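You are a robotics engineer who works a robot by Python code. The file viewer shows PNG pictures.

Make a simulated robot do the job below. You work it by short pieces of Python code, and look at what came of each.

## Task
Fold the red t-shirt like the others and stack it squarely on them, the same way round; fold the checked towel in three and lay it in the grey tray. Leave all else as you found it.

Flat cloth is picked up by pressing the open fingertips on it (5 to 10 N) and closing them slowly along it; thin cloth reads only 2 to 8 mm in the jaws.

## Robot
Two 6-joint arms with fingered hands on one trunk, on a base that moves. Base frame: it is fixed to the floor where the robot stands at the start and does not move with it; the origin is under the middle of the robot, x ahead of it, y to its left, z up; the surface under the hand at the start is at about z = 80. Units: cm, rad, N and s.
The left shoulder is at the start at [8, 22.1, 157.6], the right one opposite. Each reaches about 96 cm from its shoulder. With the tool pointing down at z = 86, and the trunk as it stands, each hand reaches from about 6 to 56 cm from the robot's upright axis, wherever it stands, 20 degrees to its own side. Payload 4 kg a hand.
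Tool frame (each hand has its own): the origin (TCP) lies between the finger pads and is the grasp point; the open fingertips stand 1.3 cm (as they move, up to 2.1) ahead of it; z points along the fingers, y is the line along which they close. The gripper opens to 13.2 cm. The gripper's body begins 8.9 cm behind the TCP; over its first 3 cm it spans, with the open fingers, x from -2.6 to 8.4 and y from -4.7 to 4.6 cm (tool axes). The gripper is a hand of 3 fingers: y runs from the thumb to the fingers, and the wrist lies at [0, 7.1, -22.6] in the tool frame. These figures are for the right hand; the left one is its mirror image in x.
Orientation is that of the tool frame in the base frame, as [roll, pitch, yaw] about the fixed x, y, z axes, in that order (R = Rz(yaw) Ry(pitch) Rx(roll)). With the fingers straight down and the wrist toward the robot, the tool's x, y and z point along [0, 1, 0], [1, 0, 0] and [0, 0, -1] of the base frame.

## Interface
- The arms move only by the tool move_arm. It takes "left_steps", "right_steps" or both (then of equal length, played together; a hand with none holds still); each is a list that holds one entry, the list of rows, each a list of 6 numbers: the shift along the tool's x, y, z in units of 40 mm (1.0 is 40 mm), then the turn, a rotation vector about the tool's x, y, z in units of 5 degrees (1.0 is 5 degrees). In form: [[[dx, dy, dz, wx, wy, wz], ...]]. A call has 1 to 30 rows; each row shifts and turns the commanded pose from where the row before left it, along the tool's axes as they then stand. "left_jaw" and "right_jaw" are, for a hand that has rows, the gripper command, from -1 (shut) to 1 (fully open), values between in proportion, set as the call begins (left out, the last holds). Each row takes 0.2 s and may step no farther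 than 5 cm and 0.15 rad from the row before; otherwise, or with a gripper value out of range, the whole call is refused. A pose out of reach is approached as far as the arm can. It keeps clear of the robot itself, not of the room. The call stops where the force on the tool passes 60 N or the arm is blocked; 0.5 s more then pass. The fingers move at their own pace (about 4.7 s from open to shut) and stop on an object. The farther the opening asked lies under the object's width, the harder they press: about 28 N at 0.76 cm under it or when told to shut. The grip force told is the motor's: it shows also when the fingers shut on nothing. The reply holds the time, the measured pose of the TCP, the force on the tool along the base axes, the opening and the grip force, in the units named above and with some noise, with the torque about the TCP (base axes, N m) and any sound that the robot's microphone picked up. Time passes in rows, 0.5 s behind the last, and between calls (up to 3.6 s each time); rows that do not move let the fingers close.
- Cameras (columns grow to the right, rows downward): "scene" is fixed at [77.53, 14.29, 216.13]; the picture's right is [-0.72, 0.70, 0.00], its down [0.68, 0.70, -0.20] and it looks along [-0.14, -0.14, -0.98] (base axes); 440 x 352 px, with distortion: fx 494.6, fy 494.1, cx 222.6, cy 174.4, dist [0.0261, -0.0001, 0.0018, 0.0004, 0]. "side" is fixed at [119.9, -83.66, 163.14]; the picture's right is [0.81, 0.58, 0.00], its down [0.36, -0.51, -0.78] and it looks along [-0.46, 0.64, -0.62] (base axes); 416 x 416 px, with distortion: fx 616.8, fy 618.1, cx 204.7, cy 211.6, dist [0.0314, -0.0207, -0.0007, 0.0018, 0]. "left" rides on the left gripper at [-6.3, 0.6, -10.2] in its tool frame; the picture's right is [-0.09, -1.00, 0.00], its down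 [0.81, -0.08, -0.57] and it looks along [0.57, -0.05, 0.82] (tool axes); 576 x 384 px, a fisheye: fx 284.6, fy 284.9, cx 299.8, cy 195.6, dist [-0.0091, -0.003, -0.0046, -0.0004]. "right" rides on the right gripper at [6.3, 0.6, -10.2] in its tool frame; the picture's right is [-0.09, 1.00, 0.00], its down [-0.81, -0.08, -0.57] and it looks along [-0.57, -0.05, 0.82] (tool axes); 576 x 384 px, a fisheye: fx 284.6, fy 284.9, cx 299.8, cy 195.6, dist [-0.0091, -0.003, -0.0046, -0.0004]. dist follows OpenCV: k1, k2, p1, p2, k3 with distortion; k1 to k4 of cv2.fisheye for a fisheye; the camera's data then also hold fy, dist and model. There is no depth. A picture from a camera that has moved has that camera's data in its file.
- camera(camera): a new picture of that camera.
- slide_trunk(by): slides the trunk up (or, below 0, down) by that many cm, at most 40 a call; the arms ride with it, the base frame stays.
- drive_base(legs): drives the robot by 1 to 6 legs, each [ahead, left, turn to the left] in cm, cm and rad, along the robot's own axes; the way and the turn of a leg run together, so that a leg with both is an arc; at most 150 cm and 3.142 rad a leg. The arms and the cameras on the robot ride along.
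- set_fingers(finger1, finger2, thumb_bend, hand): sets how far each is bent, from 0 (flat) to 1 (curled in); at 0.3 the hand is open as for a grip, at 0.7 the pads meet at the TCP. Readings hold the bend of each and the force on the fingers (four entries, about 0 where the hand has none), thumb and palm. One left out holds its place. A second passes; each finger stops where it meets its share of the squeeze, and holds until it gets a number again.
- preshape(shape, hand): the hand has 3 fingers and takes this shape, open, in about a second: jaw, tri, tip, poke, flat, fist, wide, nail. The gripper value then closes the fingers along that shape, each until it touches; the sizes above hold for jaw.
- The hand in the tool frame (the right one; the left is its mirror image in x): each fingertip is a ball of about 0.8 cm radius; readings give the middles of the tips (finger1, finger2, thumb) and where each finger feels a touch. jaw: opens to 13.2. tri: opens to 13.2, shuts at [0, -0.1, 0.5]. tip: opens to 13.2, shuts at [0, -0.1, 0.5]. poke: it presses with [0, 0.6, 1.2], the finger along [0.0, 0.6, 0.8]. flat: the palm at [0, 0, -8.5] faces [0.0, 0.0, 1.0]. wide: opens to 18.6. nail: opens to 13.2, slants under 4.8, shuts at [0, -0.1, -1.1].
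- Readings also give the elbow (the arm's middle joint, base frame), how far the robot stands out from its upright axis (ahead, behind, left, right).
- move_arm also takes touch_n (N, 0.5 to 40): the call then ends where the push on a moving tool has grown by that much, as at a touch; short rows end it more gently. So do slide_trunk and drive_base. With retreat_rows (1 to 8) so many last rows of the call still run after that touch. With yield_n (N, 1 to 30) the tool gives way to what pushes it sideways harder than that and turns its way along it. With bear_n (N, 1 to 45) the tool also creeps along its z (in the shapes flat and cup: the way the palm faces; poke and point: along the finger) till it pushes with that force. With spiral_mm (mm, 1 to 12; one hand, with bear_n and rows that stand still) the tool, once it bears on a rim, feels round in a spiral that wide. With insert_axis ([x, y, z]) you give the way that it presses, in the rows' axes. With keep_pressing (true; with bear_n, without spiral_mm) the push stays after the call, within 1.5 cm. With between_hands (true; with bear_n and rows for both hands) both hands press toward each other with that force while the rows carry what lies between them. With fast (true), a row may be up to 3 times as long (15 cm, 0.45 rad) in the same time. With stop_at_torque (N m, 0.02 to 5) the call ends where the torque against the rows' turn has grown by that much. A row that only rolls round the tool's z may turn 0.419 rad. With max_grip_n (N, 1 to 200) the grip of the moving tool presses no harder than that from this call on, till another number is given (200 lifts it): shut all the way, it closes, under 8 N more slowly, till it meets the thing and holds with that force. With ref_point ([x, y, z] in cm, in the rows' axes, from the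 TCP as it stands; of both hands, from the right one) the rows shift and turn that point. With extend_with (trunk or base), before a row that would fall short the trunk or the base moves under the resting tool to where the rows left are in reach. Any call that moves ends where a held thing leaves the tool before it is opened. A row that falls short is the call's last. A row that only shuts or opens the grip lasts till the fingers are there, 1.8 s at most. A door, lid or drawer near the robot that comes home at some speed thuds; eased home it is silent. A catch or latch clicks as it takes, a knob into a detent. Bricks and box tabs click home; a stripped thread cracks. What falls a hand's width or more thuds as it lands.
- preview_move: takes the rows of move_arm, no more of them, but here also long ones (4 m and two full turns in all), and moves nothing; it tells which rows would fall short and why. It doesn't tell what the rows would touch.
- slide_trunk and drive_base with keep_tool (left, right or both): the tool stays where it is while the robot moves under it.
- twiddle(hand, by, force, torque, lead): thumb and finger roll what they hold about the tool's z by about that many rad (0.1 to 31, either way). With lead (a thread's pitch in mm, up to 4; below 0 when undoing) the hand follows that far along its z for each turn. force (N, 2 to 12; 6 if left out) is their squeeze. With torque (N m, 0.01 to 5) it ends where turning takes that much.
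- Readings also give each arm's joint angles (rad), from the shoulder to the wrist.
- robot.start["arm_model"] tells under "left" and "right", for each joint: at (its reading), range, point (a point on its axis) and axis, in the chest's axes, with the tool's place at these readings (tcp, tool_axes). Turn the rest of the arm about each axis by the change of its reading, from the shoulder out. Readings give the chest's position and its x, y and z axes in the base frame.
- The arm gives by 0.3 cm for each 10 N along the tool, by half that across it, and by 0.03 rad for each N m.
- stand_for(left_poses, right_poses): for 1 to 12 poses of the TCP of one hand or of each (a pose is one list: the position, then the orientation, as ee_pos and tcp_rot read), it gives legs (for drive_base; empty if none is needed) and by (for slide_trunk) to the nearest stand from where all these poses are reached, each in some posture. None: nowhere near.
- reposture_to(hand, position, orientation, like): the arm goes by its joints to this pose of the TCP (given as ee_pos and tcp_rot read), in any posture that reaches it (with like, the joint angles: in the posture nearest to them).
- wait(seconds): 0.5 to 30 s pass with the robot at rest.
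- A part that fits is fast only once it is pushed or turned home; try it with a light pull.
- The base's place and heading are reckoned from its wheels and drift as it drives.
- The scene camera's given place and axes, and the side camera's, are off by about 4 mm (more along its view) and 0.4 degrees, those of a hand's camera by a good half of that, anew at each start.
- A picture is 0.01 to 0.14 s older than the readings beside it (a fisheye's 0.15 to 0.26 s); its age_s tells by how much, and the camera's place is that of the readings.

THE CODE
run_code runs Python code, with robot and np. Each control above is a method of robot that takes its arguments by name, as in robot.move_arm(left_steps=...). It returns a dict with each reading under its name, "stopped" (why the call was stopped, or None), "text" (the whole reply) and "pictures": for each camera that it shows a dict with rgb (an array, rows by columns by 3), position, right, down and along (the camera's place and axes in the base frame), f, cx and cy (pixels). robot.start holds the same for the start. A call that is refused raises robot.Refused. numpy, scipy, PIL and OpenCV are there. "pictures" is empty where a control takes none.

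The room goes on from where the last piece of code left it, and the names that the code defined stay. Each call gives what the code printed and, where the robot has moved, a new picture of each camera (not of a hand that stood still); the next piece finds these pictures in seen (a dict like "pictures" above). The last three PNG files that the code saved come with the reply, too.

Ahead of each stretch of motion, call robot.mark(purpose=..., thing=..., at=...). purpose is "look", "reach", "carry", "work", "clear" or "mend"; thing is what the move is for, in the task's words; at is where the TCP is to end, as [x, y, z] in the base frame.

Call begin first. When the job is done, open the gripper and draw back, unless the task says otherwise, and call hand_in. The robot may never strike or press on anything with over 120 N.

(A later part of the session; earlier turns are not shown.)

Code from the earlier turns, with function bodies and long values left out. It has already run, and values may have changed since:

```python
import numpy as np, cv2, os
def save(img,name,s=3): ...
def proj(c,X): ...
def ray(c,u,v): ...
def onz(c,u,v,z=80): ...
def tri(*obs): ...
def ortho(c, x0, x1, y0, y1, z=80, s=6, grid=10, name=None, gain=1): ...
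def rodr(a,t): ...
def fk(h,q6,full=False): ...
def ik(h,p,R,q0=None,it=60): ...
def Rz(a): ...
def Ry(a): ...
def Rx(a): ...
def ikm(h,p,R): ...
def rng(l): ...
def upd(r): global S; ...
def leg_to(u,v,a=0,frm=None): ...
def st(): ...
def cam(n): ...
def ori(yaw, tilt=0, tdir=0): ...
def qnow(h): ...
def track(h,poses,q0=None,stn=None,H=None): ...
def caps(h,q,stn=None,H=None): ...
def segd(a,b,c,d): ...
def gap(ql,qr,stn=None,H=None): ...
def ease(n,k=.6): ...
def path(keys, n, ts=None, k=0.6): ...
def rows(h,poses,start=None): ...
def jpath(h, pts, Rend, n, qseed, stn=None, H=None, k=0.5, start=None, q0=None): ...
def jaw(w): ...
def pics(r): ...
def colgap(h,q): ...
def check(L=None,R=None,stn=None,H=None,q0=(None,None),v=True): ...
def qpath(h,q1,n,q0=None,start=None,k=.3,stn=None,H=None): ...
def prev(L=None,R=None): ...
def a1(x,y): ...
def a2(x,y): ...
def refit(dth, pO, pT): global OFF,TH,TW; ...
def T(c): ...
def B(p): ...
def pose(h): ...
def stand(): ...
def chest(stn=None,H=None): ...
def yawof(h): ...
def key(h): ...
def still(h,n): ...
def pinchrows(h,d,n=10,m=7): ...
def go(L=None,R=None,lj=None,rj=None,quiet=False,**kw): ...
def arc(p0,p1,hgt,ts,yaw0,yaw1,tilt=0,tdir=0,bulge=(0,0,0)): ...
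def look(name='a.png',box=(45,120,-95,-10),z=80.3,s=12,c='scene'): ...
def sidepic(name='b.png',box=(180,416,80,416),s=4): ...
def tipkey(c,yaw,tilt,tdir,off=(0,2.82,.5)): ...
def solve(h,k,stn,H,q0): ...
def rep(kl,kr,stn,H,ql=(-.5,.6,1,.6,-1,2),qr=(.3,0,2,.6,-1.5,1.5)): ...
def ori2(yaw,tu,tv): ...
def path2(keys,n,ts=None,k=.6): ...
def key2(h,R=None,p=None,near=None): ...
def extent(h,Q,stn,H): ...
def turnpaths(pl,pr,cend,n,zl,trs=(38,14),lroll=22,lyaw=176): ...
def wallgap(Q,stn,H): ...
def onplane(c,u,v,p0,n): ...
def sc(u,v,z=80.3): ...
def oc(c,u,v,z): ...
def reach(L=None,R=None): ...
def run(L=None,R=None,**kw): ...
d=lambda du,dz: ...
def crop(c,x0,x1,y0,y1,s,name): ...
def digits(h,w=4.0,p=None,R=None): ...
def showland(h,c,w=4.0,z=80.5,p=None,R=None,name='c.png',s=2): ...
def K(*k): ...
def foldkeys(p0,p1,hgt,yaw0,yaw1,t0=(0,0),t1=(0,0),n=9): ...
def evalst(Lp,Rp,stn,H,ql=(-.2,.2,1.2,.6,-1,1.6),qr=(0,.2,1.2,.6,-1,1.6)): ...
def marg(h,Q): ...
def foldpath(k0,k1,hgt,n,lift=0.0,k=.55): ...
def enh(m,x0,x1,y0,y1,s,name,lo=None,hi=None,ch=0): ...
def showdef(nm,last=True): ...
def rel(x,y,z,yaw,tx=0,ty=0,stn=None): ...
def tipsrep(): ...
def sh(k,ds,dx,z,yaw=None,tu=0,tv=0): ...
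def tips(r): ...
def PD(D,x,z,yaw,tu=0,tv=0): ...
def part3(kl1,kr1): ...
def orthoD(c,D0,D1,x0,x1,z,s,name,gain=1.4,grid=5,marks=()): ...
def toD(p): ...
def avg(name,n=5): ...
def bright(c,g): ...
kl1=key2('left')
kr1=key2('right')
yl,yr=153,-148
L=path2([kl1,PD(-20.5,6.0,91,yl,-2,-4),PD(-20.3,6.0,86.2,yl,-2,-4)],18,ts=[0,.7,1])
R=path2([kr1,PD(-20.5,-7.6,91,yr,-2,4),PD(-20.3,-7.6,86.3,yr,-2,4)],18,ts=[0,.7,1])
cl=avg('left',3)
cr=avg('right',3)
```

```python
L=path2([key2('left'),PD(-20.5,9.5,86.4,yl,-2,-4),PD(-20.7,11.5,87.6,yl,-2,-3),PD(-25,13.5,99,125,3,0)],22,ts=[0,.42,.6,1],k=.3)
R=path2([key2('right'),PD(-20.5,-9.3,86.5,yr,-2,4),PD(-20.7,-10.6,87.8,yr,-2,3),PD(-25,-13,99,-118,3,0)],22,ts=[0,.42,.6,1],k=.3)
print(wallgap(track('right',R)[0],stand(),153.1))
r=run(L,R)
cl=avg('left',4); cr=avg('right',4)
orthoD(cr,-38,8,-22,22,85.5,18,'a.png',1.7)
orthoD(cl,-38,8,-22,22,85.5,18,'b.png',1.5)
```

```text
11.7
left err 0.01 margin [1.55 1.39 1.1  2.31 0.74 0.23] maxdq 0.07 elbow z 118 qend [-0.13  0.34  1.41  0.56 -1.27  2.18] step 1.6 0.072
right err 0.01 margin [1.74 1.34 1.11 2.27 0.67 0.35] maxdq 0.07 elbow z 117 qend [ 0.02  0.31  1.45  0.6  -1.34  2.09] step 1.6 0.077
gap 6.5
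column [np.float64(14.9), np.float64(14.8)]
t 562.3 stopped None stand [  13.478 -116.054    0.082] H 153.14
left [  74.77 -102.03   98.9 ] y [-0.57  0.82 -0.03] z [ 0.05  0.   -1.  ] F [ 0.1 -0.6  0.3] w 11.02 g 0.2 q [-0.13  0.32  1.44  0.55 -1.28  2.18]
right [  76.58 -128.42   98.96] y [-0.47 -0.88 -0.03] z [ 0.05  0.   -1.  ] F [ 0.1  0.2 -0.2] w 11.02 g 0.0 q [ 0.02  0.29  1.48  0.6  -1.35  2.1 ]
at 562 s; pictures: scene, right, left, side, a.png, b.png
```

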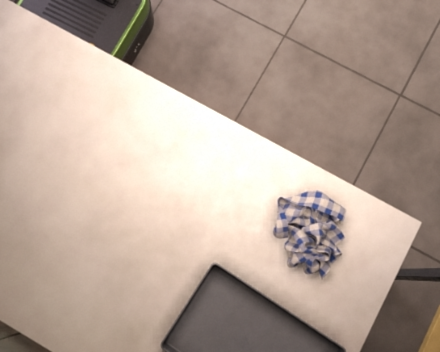

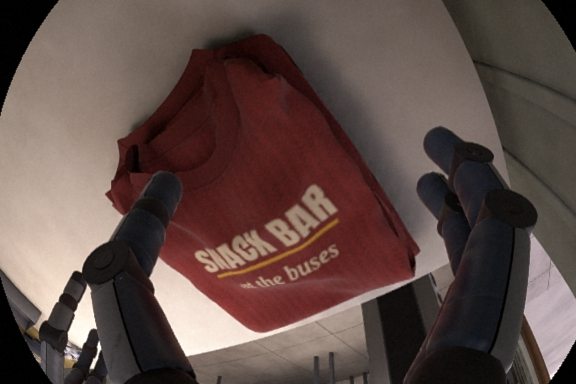

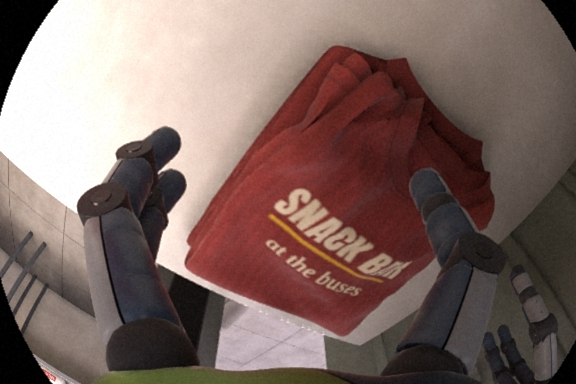

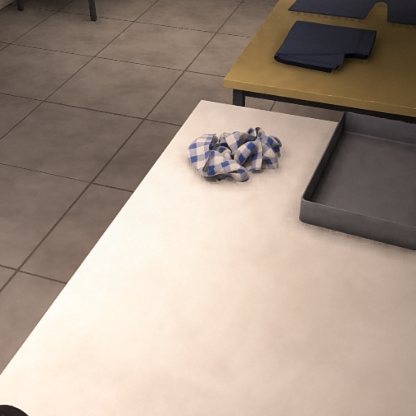

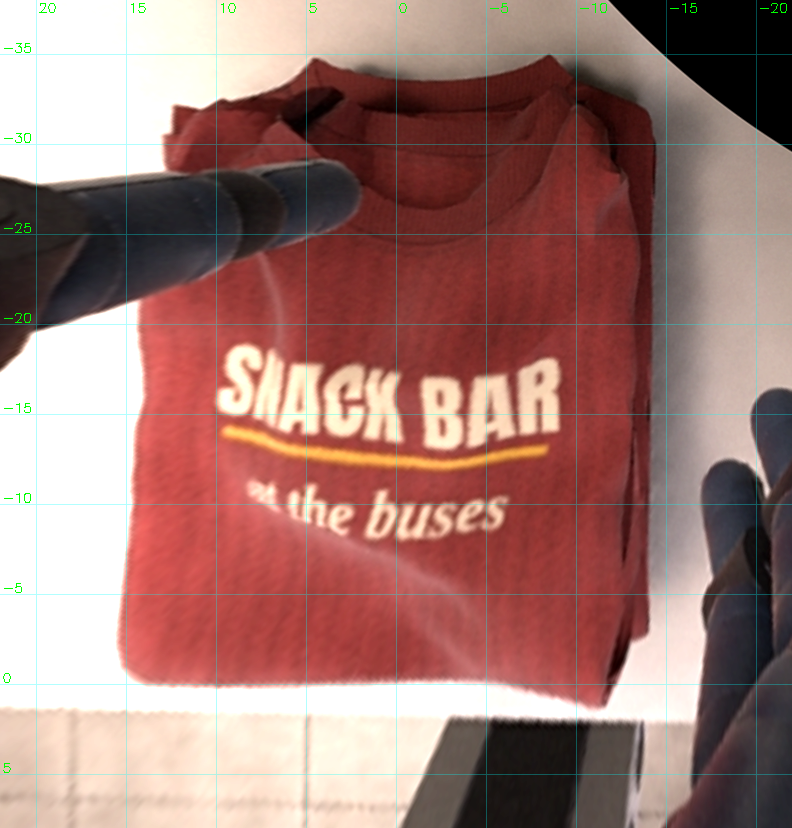

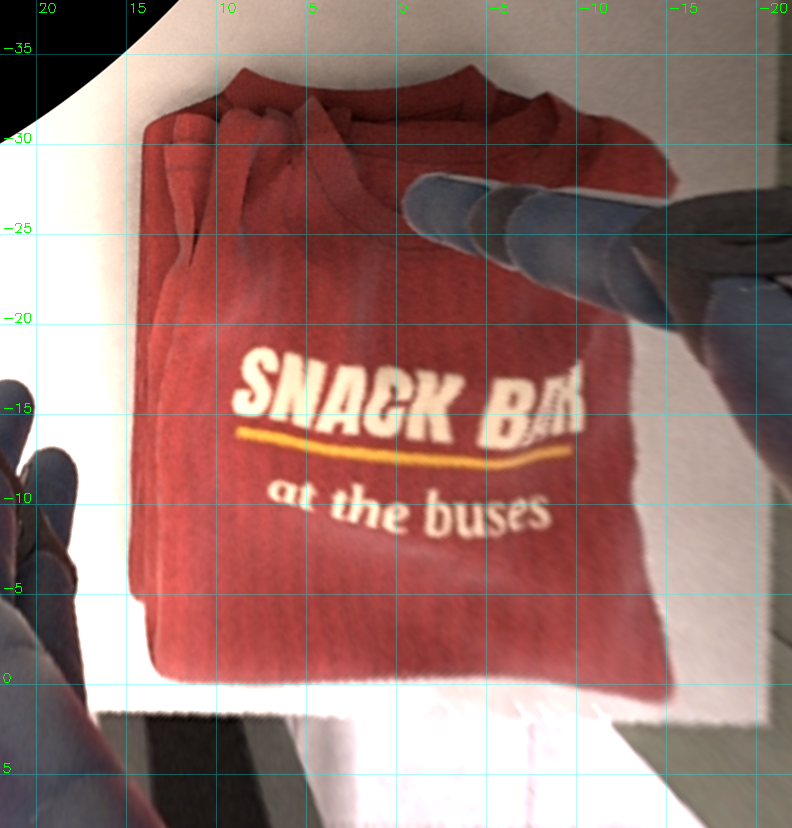

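```python
csc=avg('scene',8); cs=avg('side',8)
crop(csc,262,358,180,288,9,'a.png'); crop(cs,180,292,118,192,10,'b.png')
ortho(csc,38,110,-25,35,81,14,5,'c.png',1.1)
```

```text
at 562 s; pictures: a.png, b.png, c.png
```

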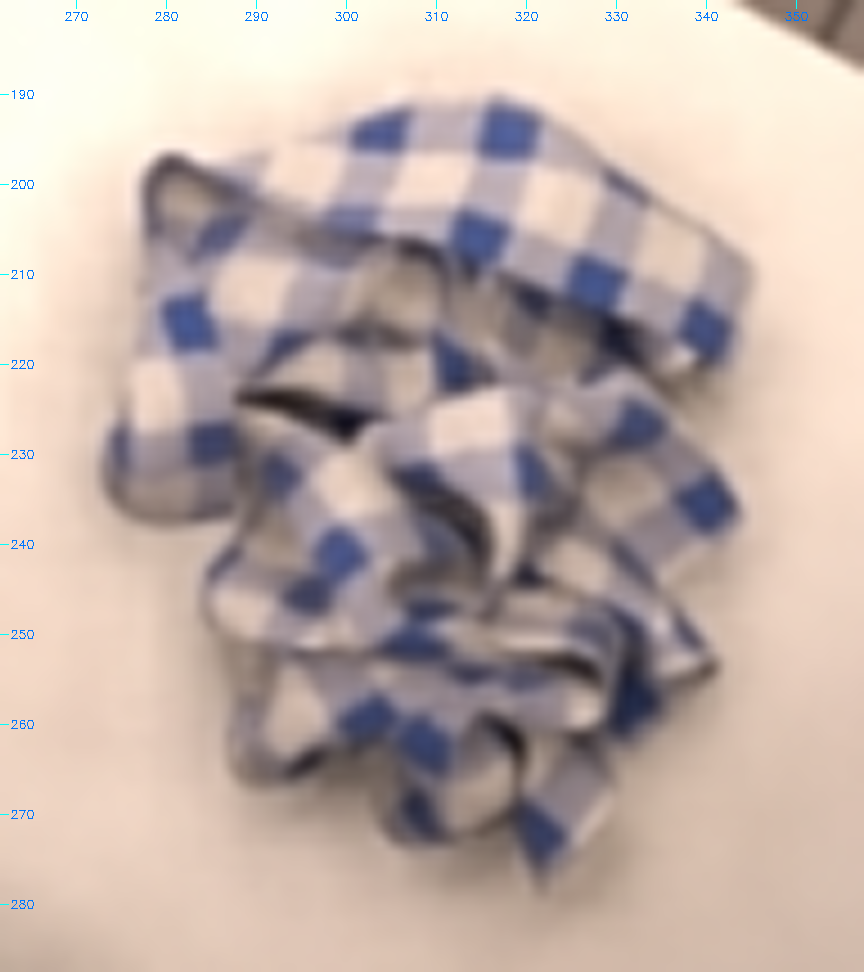

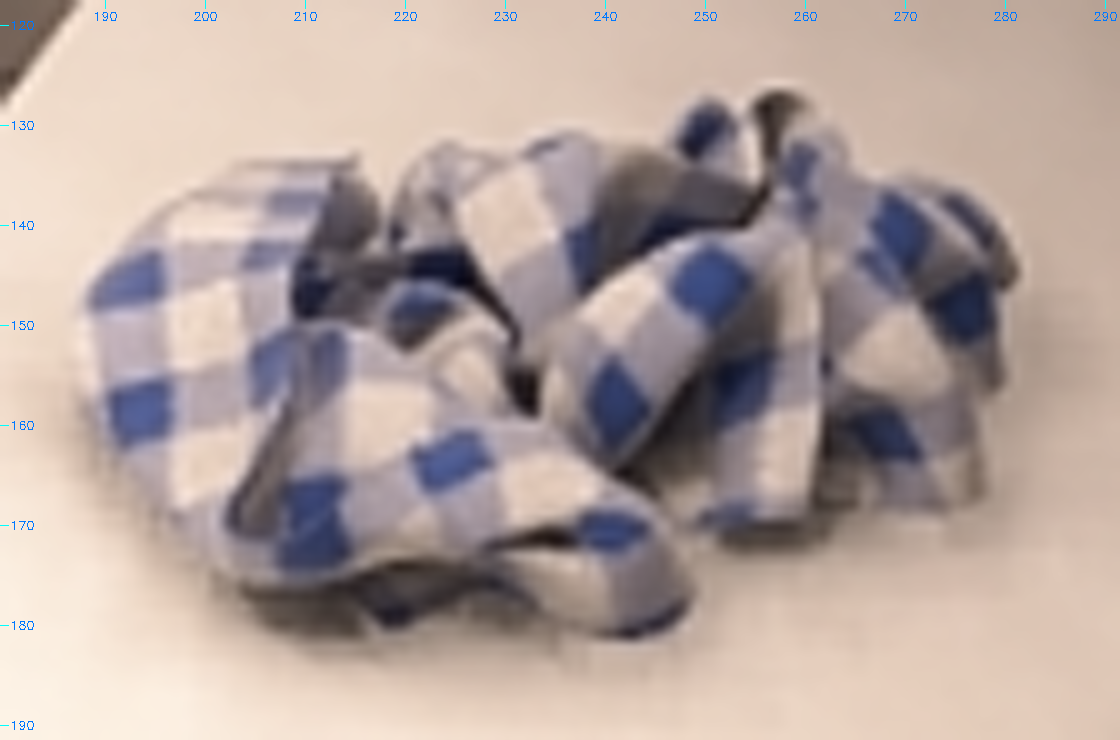

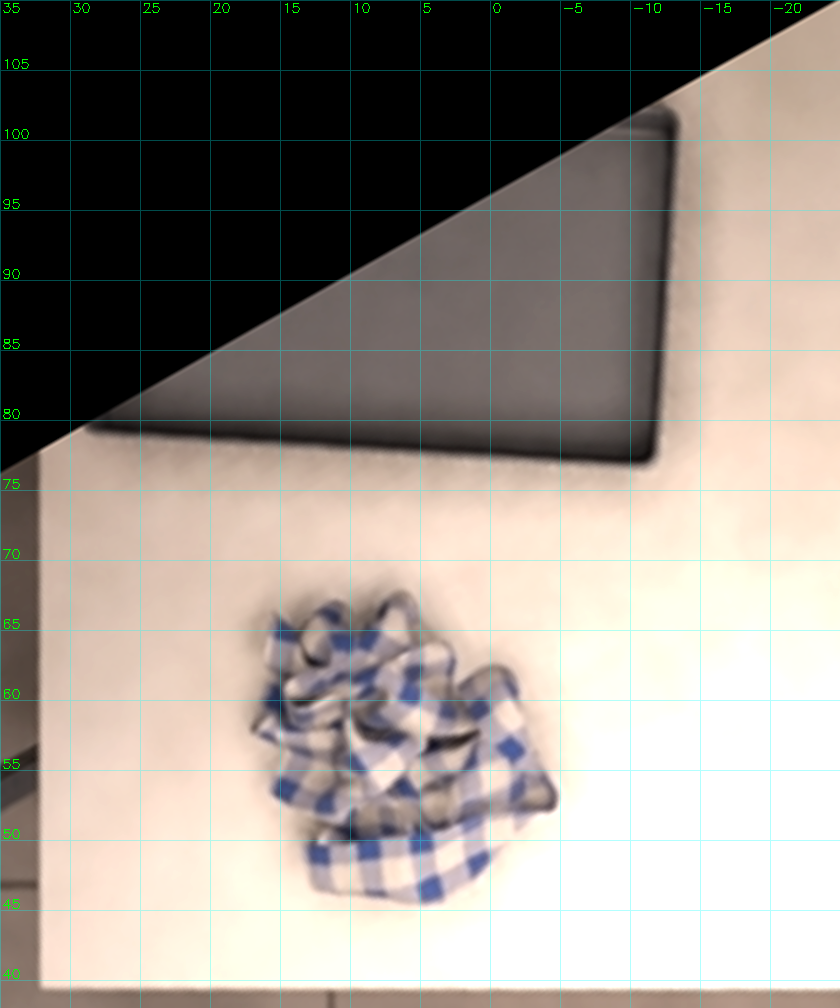

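```python
robot.mark(purpose='reach',thing='checked towel',at=B([62,12,99]))
r=upd(robot.drive_base(legs=[leg_to(2,4,0)])); print(r['stopped']); st()
cl=avg('left',4); cr=avg('right',4)
save(cl['rgb'],'a.png',2); save(cr['rgb'],'b.png',2)
ortho(cl,36,85,-25,35,80,14,5,'c.png',1.0)
```

```text
None
t 568.7 stopped None stand [3.243 3.653 0.004] H 153.14
left [65.37 13.11 98.89] y [-0.51  0.86 -0.03] z [ 0.05 -0.   -1.  ] F [-0.5 -0.6  1. ] w 11.02 g 0.1 q [-0.13  0.32  1.44  0.55 -1.28  2.18]
right [ 65.11 -13.35  98.93] y [-0.54 -0.84 -0.03] z [ 0.05 -0.   -1.  ] F [-0.2 -0.2  0.3] w 11.02 g 0.2 q [ 0.02  0.29  1.48  0.6  -1.35  2.1 ]
at 569 s; pictures: scene, right, left, side, a.png, b.png, c.png
```

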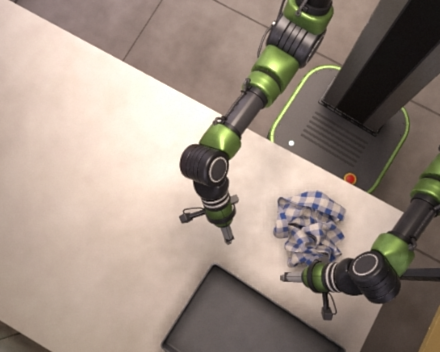

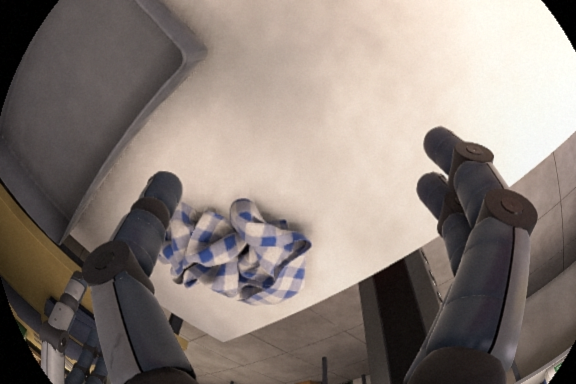

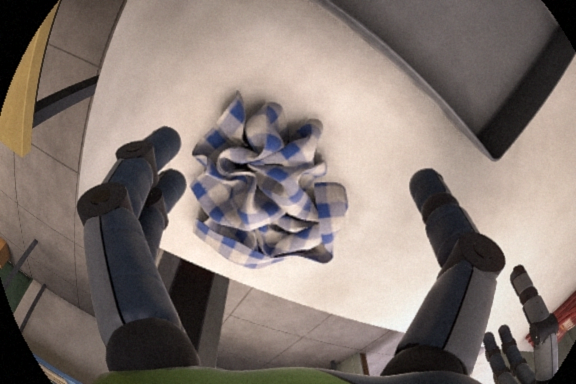

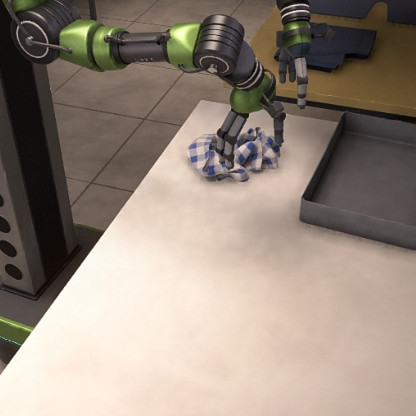

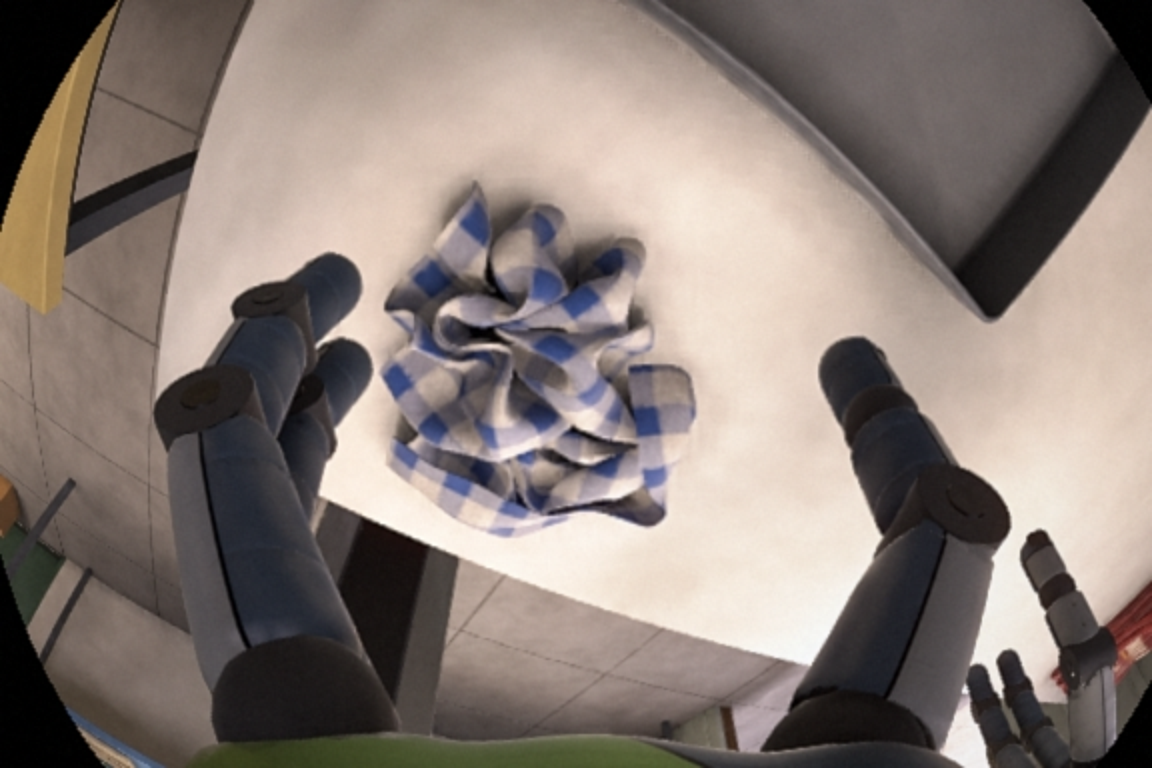

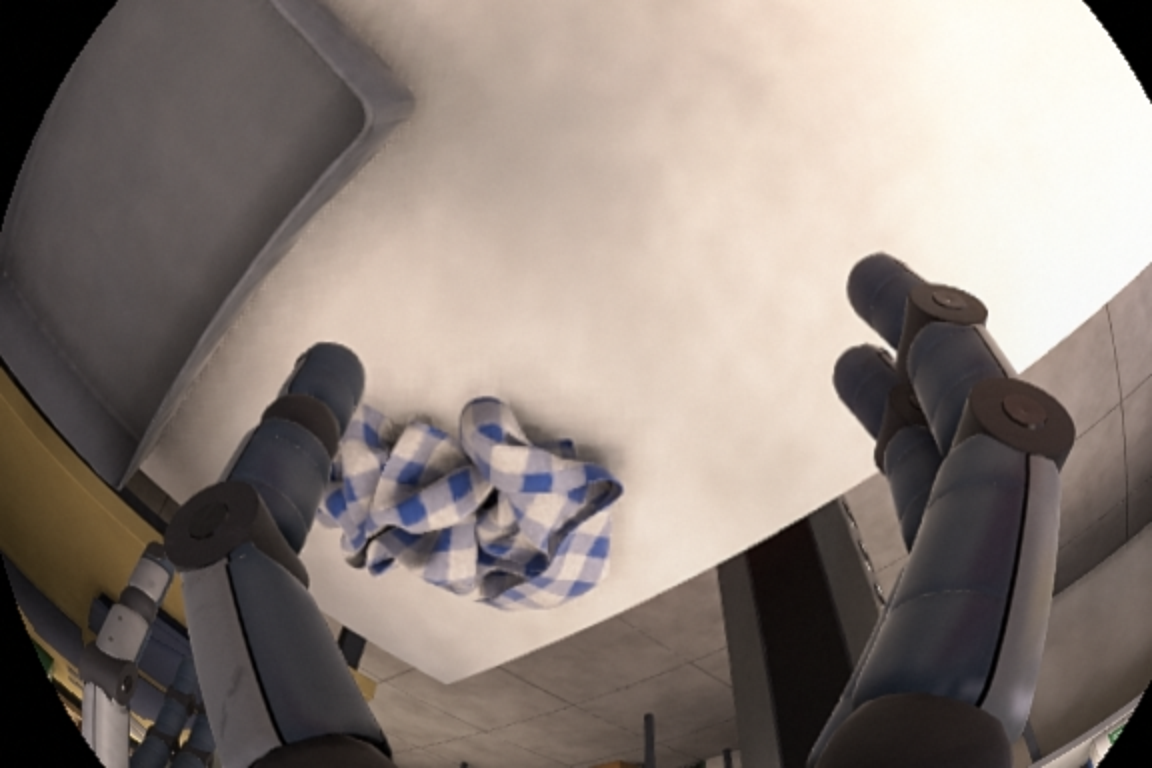

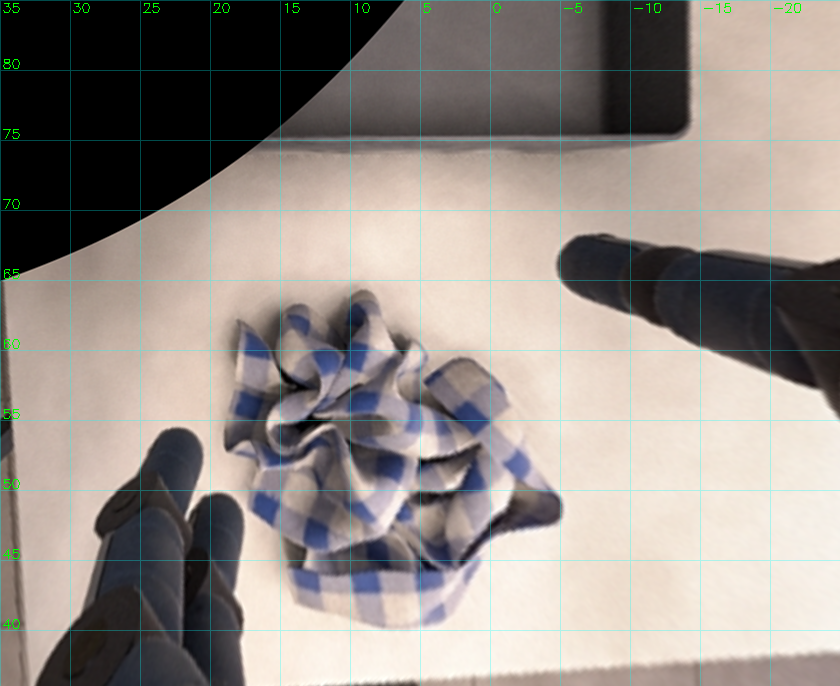

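```python
csc=avg('scene',4)
print('true corner',onz(csc,420.5,221.5,80), 'edge',onz(csc,60,31,80),onz(csc,200,108,80))
P1=[onz(cl,*p,80) for p in [(162,249),(230,280),(330,314),(400,331)]]; P2=[onz(cr,*p,80) for p in [(225,341),(300,312),(375,274),(435,235),(570,136)]]
P3=[onz(cl,*p,80) for p in [(126,1),(98,80),(80,165)]]
print(np.round(P1,1),np.round(P2,1),np.round(P3,1))
print('tray corner',tri((cl,496,158),(cr,183,56)), onz(csc,214.5,264,86))
crop(cl,180,360,80,280,6,'a.png'); crop(cr,150,330,185,315,6,'b.png')
```

```text
true corner [39.14506311 32.15429902 80.        ] edge [ 40.06838456 -85.11096998  80.        ] [ 40.45675353 -36.87413573  80.        ]
[[ 35.5  16.8  80. ]
 [ 36.    4.9  80. ]
 [ 37.4 -14.6  80. ]
 [ 39.2 -33.6  80. ]] [[ 34.7  32.3  80. ]
 [ 35.6  10.3  80. ]
 [ 36.7  -5.4  80. ]
 [ 38.2 -16.5  80. ]
 [ 39.3 -44.3  80. ]] [[64.8 34.8 80. ]
 [54.9 34.1 80. ]
 [42.  33.4 80. ]]
tray corner (array([74.99, -7.97, 85.58]), array([0.28, 0.28])) [ 77.02623361 -11.181408    86.        ]
at 569 s; pictures: a.png, b.png
```

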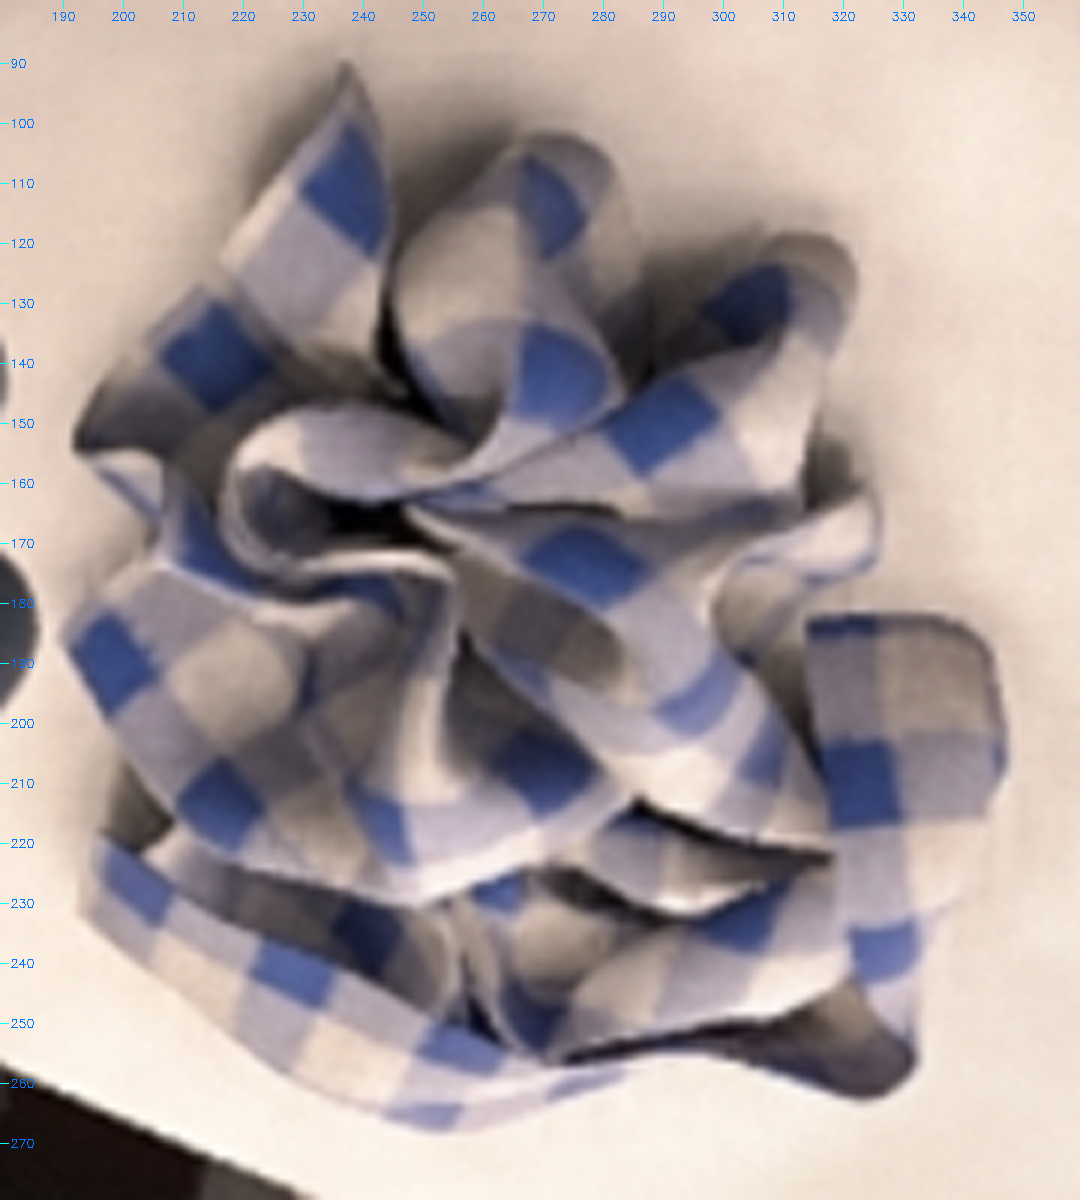

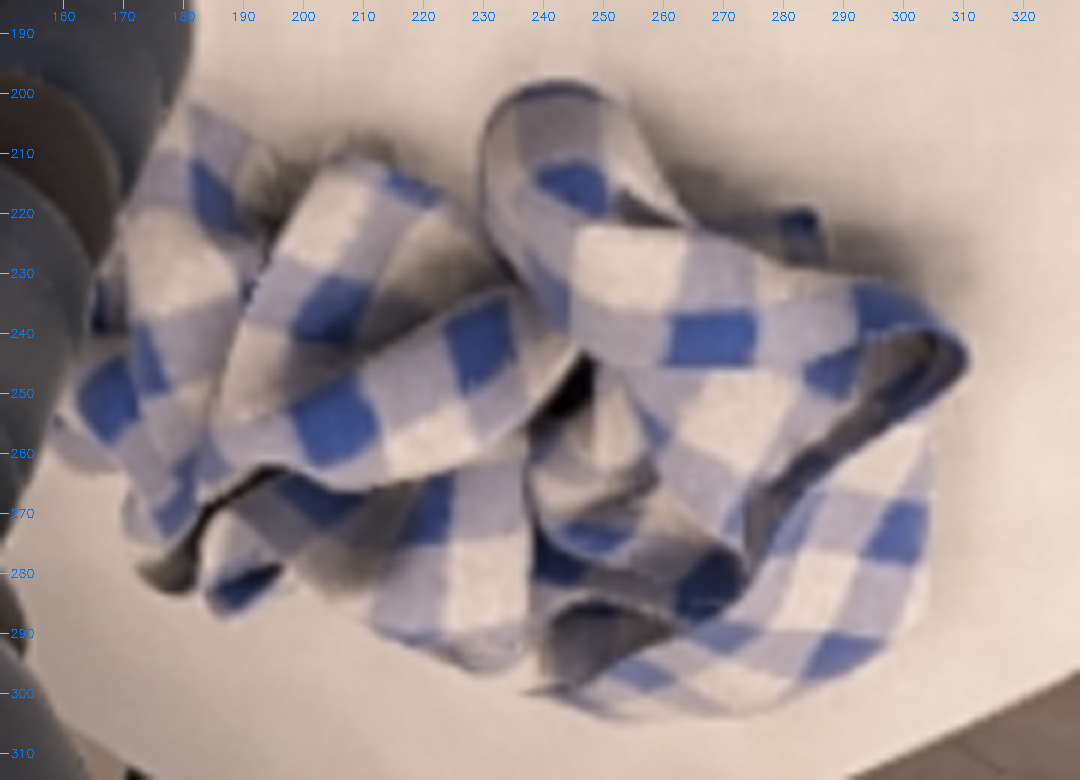

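```python
refit(3.6,(74.99,-7.97),(77.03,-11.18))
r=upd(r); st()
cl=avg('left',4); cr=avg('right',4); cs=avg('side',4)
print('tray corner',tri((cl,496,158),(cr,183,56)))
print('A',tri((cl,237,90),(csc,321.7,278)))
print('A blue',tri((cl,237,111),(csc,321.5,271.5)))
print('blue2',tri((cl,215,139),(csc,332,257)))
print('kink',tri((cl,192,153),(csc,341,253.5)))
print('B',tri((cl,197,218),(cr,237,300)),tri((cl,197,218),(csc,341,221)),tri((cl,197,218),(cs,215,133)))
print('B blue',tri((cl,203,226),(csc,340,216)),'blue2',tri((cl,228,241),(csc,328,211)),'blue3',tri((cl,256,254),(csc,314.5,206)))
print('loop',tri((cl,328,258),(cr,309,245)),'C',tri((cl,314,183),(cr,231,214)),tri((cl,314,183),(csc,288,236)))
ortho(cl,42,72,-8,22,83,32,5,'a.png',1.0)
```

```text
t 568.7 stopped None stand [ 6.154  4.925 -0.059] H 153.14
left [68.75 10.46 98.89] y [-0.45  0.89 -0.03] z [ 0.05 -0.   -1.  ] F [-0.5 -0.5  1. ] w 11.02 g 0.1 q [-0.13  0.32  1.44  0.55 -1.28  2.18]
right [ 66.83 -15.93  98.93] y [-0.59 -0.81 -0.03] z [ 0.05 -0.   -1.  ] F [-0.2 -0.2  0.3] w 11.02 g 0.2 q [ 0.02  0.29  1.48  0.6  -1.35  2.1 ]
tray corner (array([ 77.03, -11.18,  85.58]), array([0.28, 0.28]))
A (array([66.02, 15.52, 80.5 ]), array([0.05, 0.05]))
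A blue (array([64.72, 14.38, 82.57]), array([0.08, 0.08]))
blue2 (array([59.74, 15.33, 80.22]), array([0.1, 0.1]))
kink (array([57.96, 16.76, 82.14]), array([0., 0.]))
B (array([50.2 , 13.08, 82.44]), array([0.01, 0.01])) (array([50.19, 12.97, 82.33]), array([0.12, 0.12])) (array([49.83, 13.07, 82.02]), array([0.03, 0.03]))
B blue (array([49.11, 11.99, 82.09]), array([0.05, 0.05])) blue2 (array([49.75,  8.43, 83.38]), array([0.01, 0.01])) blue3 (array([50.45,  4.66, 84.19]), array([0.09, 0.09]))
loop (array([52.98, -4.34, 82.9 ]), array([0.31, 0.31])) C (array([60.75,  2.43, 79.52]), array([0.34, 0.34])) (array([60.49,  2.49, 79.75]), array([0.01, 0.01]))
at 569 s; pictures: a.png
```

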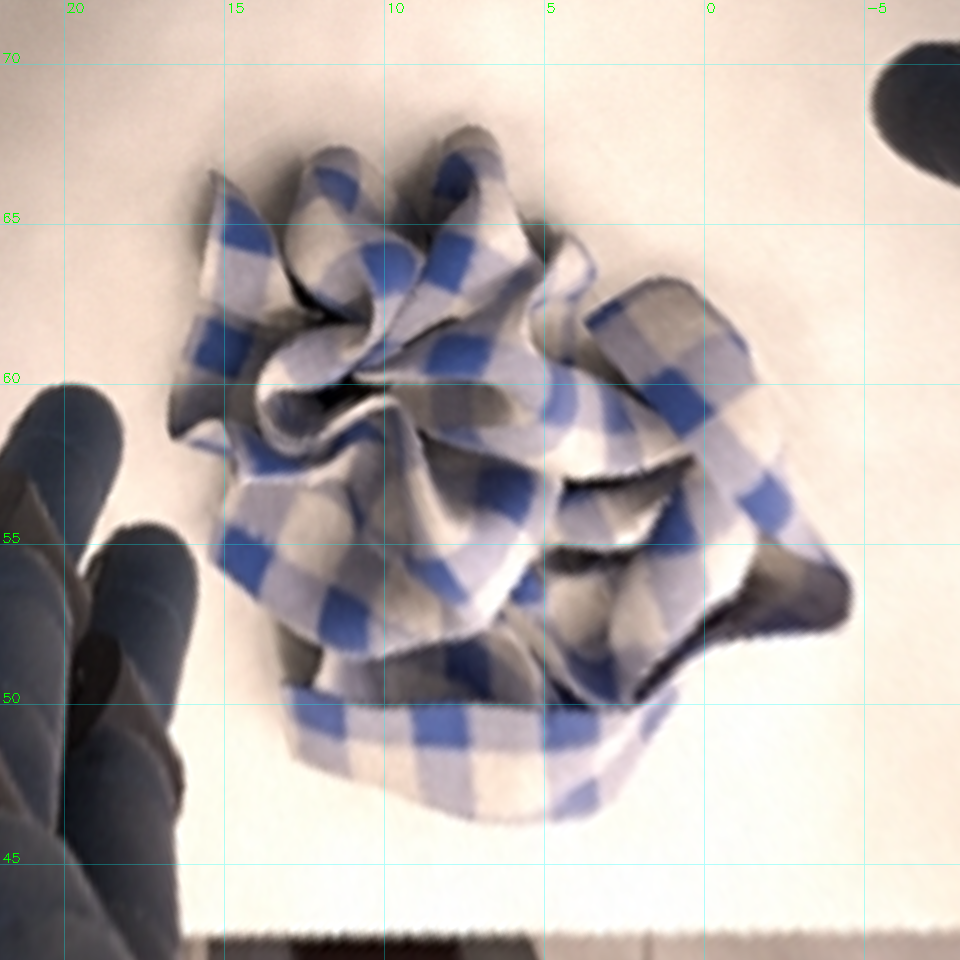

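```python
def tryst(KL,KR,stn,H,ql=(-.2,.2,1.2,.6,-1,1.6),qr=(0,.2,1.2,.6,-1,1.6)):
    eL,eR,g_,cg,QL,QR=evalst([K(*k) for k in KL],[K(*k) for k in KR],stn,H,ql,qr)
    return 'err %.1f %.1f gap %.1f col %.1f'%(eL,eR,g_,cg),[round(float(marg('left',q[None])),2) for q in QL],[round(float(marg('right',q[None])),2) for q in QR],QL[0].round(2)
for stn,H in ((stand(),153.1),(stand(),145),((12,0,0),153),((14,-4,0),153),((14,-4,-.15),150),((16,-4,0),157)):
  for ya in (10,25,40):
    print(np.round(stn,2),H,ya,tryst([[65,15.6,81.6,ya,0,0],[65,15.6,90,ya,0,0]],[[49,11.7,82.3,-150,0,0],[49,11.7,90,-150,0,0]],stn,H,(0,.5,.8,.6,-1.6,.5)))
```

```text
[ 6.15  4.92 -0.06] 153.1 10 ('err 2.7 4.2 gap 4.8 col 12.2', [0.0, 0.0], [0.0, 0.0], array([-0.12,  0.84,  0.03,  0.22, -1.5 ,  0.26]))
[ 6.15  4.92 -0.06] 153.1 25 ('err 2.2 4.2 gap 5.1 col 12.2', [0.0, 0.0], [0.0, 0.0], array([-0.09,  0.83,  0.03,  0.36, -1.45,  0.43]))
[ 6.15  4.92 -0.06] 153.1 40 ('err 2.2 4.2 gap 5.5 col 12.2', [0.0, 0.0], [0.0, 0.0], array([-0.06,  0.82,  0.03,  0.49, -1.38,  0.59]))
[ 6.15  4.92 -0.06] 145 10 ('err 4.1 4.8 gap 6.8 col 12.2', [0.06, 0.0], [0.0, 0.0], array([-0.11,  0.63,  0.66,  0.24, -1.95,  0.36]))
[ 6.15  4.92 -0.06] 145 25 ('err 4.3 4.8 gap 6.1 col 12.2', [0.09, 0.0], [0.0, 0.0], array([-0.09,  0.59,  0.73,  0.38, -1.91,  0.6 ]))
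[ 6.15  4.92 -0.06] 145 40 ('err 2.1 4.8 gap 6.7 col 12.2', [0.16, 0.0], [0.0, 0.0], array([-0.06,  0.54,  0.83,  0.51, -1.85,  0.84]))
[12  0  0] 153 10 ('err 2.7 7.1 gap 6.2 col 11.8', [0.26, 0.0], [0.0, 0.0], array([-0.1 ,  0.58,  0.48,  0.18, -1.75,  0.25]))
[12  0  0] 153 25 ('err 1.5 7.1 gap 6.2 col 11.8', [0.27, 0.0], [0.0, 0.0], array([-0.07,  0.53,  0.57,  0.32, -1.73,  0.46]))
[12  0  0] 153 40 ('err 0.0 7.1 gap 6.2 col 11.8', [0.31, 0.01], [0.0, 0.0], array([-0.04,  0.47,  0.68,  0.45, -1.7 ,  0.67]))
[14 -4  0] 153 10 ('err 3.9 8.6 gap 5.7 col 11.9', [0.15, 0.0], [0.0, 0.0], array([-0.03,  0.45,  0.72,  0.14, -1.86,  0.19]))
[14 -4  0] 153 25 ('err 2.8 8.6 gap 5.4 col 11.9', [0.18, 0.0], [0.0, 0.0], array([ 0.01,  0.42,  0.76,  0.28, -1.83,  0.41]))
[14 -4  0] 153 40 ('err 1.1 8.6 gap 5.7 col 11.9', [0.23, 0.0], [0.0, 0.0], array([ 0.04,  0.38,  0.83,  0.41, -1.78,  0.63]))
[14.   -4.   -0.15] 150 10 ('err 6.6 8.3 gap 3.2 col 12.0', [0.0, 0.0], [0.0, 0.0], array([ 0.15,  0.27,  1.07,  0.12, -2.01,  0.19]))
[14.   -4.   -0.15] 150 25 ('err 5.5 8.3 gap 3.8 col 12.0', [0.0, 0.0], [0.0, 0.0], array([ 0.19,  0.26,  1.1 ,  0.28, -2.01,  0.43]))
[14.   -4.   -0.15] 150 40 ('err 3.7 8.3 gap 4.4 col 12.0', [0.06, 0.0], [0.0, 0.0], array([ 0.23,  0.23,  1.15,  0.41, -1.95,  0.66]))
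[16 -4  0] 157 10 ('err 1.5 8.6 gap 5.7 col 11.9', [0.32, 0.0], [0.0, 0.0], array([-0.03,  0.49,  0.51,  0.13, -1.69,  0.17]))
[16 -4  0] 157 25 ('err 0.6 8.6 gap 5.7 col 11.9', [0.33, 0.0], [0.0, 0.0], array([ 0.01,  0.45,  0.57,  0.27, -1.68,  0.37]))
[16 -4  0] 157 40 ('err 0.0 8.6 gap 5.7 col 11.9', [0.36, 0.05], [0.0, 0.0], array([ 0.04,  0.4 ,  0.66,  0.4 , -1.64,  0.56]))
at 569 s; pictures: none, as the robot has not moved
```

```python
for stn,H in ((stand(),149),(stand(),147),((11,2,-.06),153),((11,2,-.15),153),((9,6,-.2),151)):
  for ya,yb in ((40,-122),(52,-128)):
    print(np.round(stn,2),H,ya,tryst([[64.8,16,81.6,ya,0,0],[64.8,16,88,ya+8,3,0]],[[49.5,12,82.3,yb,0,0],[49.5,12,89,yb,0,0]],stn,H,(0,.5,.8,.6,-1.6,.5)))
print([round(a,2) for a in stand()])
ortho(csc,-30,60,-35,60,22,8,10,'a.png',1.3)
```

```text
[ 6.15  4.92 -0.06] 149 40 ('err 0.0 0.0 gap 5.8 col 12.4', [0.32, 0.14], [0.39, 0.31], array([-0.05,  0.61,  0.57,  0.49, -1.69,  0.74]))
[ 6.15  4.92 -0.06] 149 52 ('err 0.0 0.0 gap 5.9 col 12.3', [0.36, 0.23], [0.23, 0.18], array([-0.04,  0.54,  0.69,  0.57, -1.65,  0.92]))
[ 6.15  4.92 -0.06] 147 40 ('err 0.0 0.0 gap 5.8 col 12.4', [0.22, 0.09], [0.37, 0.3], array([-0.05,  0.56,  0.73,  0.5 , -1.78,  0.79]))
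[ 6.15  4.92 -0.06] 147 52 ('err 0.0 0.0 gap 5.8 col 12.3', [0.29, 0.18], [0.21, 0.16], array([-0.04,  0.5 ,  0.82,  0.58, -1.72,  0.97]))
[11.    2.   -0.06] 153 40 ('err 0.0 0.0 gap 5.2 col 12.0', [0.31, 0.15], [0.25, 0.19], array([-0.  ,  0.45,  0.72,  0.46, -1.7 ,  0.7 ]))
[11.    2.   -0.06] 153 52 ('err 0.0 0.0 gap 5.2 col 11.9', [0.37, 0.25], [0.07, 0.03], array([ 0.02,  0.4 ,  0.8 ,  0.55, -1.64,  0.87]))
[11.    2.   -0.15] 153 40 ('err 0.0 0.0 gap 4.6 col 12.0', [0.25, 0.12], [0.3, 0.22], array([ 0.1 ,  0.37,  0.85,  0.46, -1.75,  0.7 ]))
[11.    2.   -0.15] 153 52 ('err 0.0 0.0 gap 4.6 col 12.0', [0.32, 0.22], [0.11, 0.06], array([ 0.12,  0.32,  0.92,  0.55, -1.69,  0.87]))
[ 9.   6.  -0.2] 151 40 ('err 0.0 0.0 gap 5.8 col 12.2', [0.23, 0.12], [0.44, 0.35], array([ 0.09,  0.38,  0.9 ,  0.5 , -1.77,  0.79]))
[ 9.   6.  -0.2] 151 52 ('err 0.0 0.0 gap 5.8 col 12.1', [0.31, 0.22], [0.27, 0.2], array([ 0.1 ,  0.33,  0.96,  0.58, -1.7 ,  0.96]))
[np.float64(6.15), np.float64(4.92), np.float64(-0.06)]
at 569 s; pictures: a.png
```

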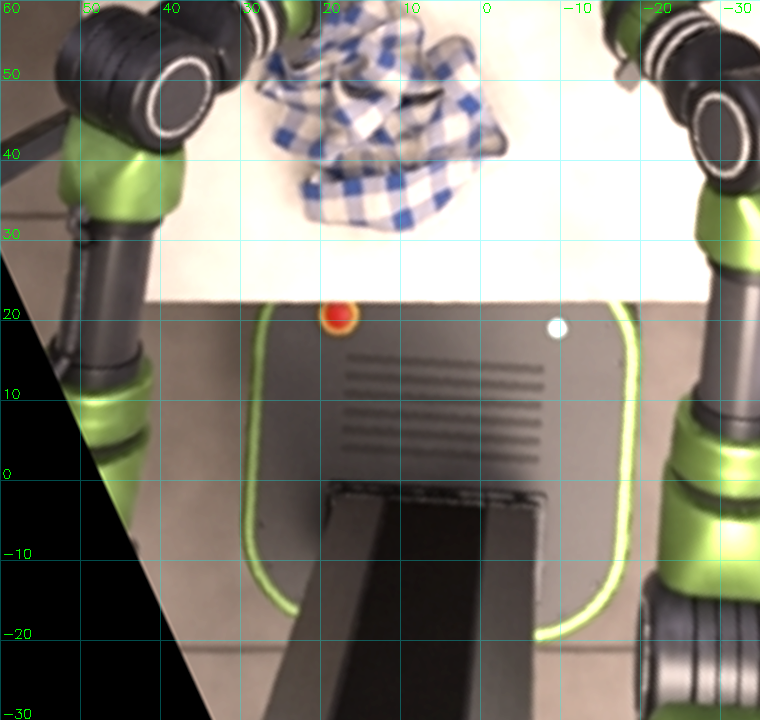

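```python
robot.mark(purpose='reach',thing='checked towel, two corners',at=B([64.8,16,81.6]))
r=upd(robot.slide_trunk(by=-4)); 
L=path2([key2('left'),[66,16.5,92.5,70,3,0],[64.8,16.2,87.5,44,2,0]],16); R=path2([key2('right'),[53,5,94,-123,0,0],[49.6,12.2,88.3,-122,0,0]],16)
r=run(L,R,lj=jaw(3.9),rj=jaw(3.9))
cl=avg('left',3); cr=avg('right',3)
showland('left',cl,3.9,80.8,name='a.png'); showland('right',cr,3.9,81.8,name='b.png')
```

```text
left err 0.0 margin [1.75 1.49 0.94 2.17 0.13 0.87] maxdq 0.1 elbow z 115 qend [-0.04  0.48  0.98  0.54 -1.88  0.91] step 1.0 0.106
right err 0.01 margin [1.19 1.22 0.82 2.27 0.66 0.33] maxdq 0.06 elbow z 112 qend [-0.68  0.08  1.57  0.3  -1.01  2.67] step 2.8 0.009
gap 5.8
column [np.float64(16.2), np.float64(12.5)]
t 574.4 stopped None stand [ 6.154  4.925 -0.059] H 149.13
left [64.85 16.23 87.45] y [0.72 0.7  0.03] z [ 0.04 -0.   -1.  ] F [-0.7 -0.2  1. ] w 3.87 g 0.1 q [-0.04  0.46  1.01  0.54 -1.88  0.92]
right [49.68 12.13 88.25] y [-0.53 -0.85  0.  ] z [-0. -0. -1.] F [ 0.4 -0.1  0. ] w 3.85 g 0.1 q [-0.68  0.07  1.58  0.29 -1.01  2.68]
at 574 s; pictures: scene, right, left, side, a.png, b.png
```

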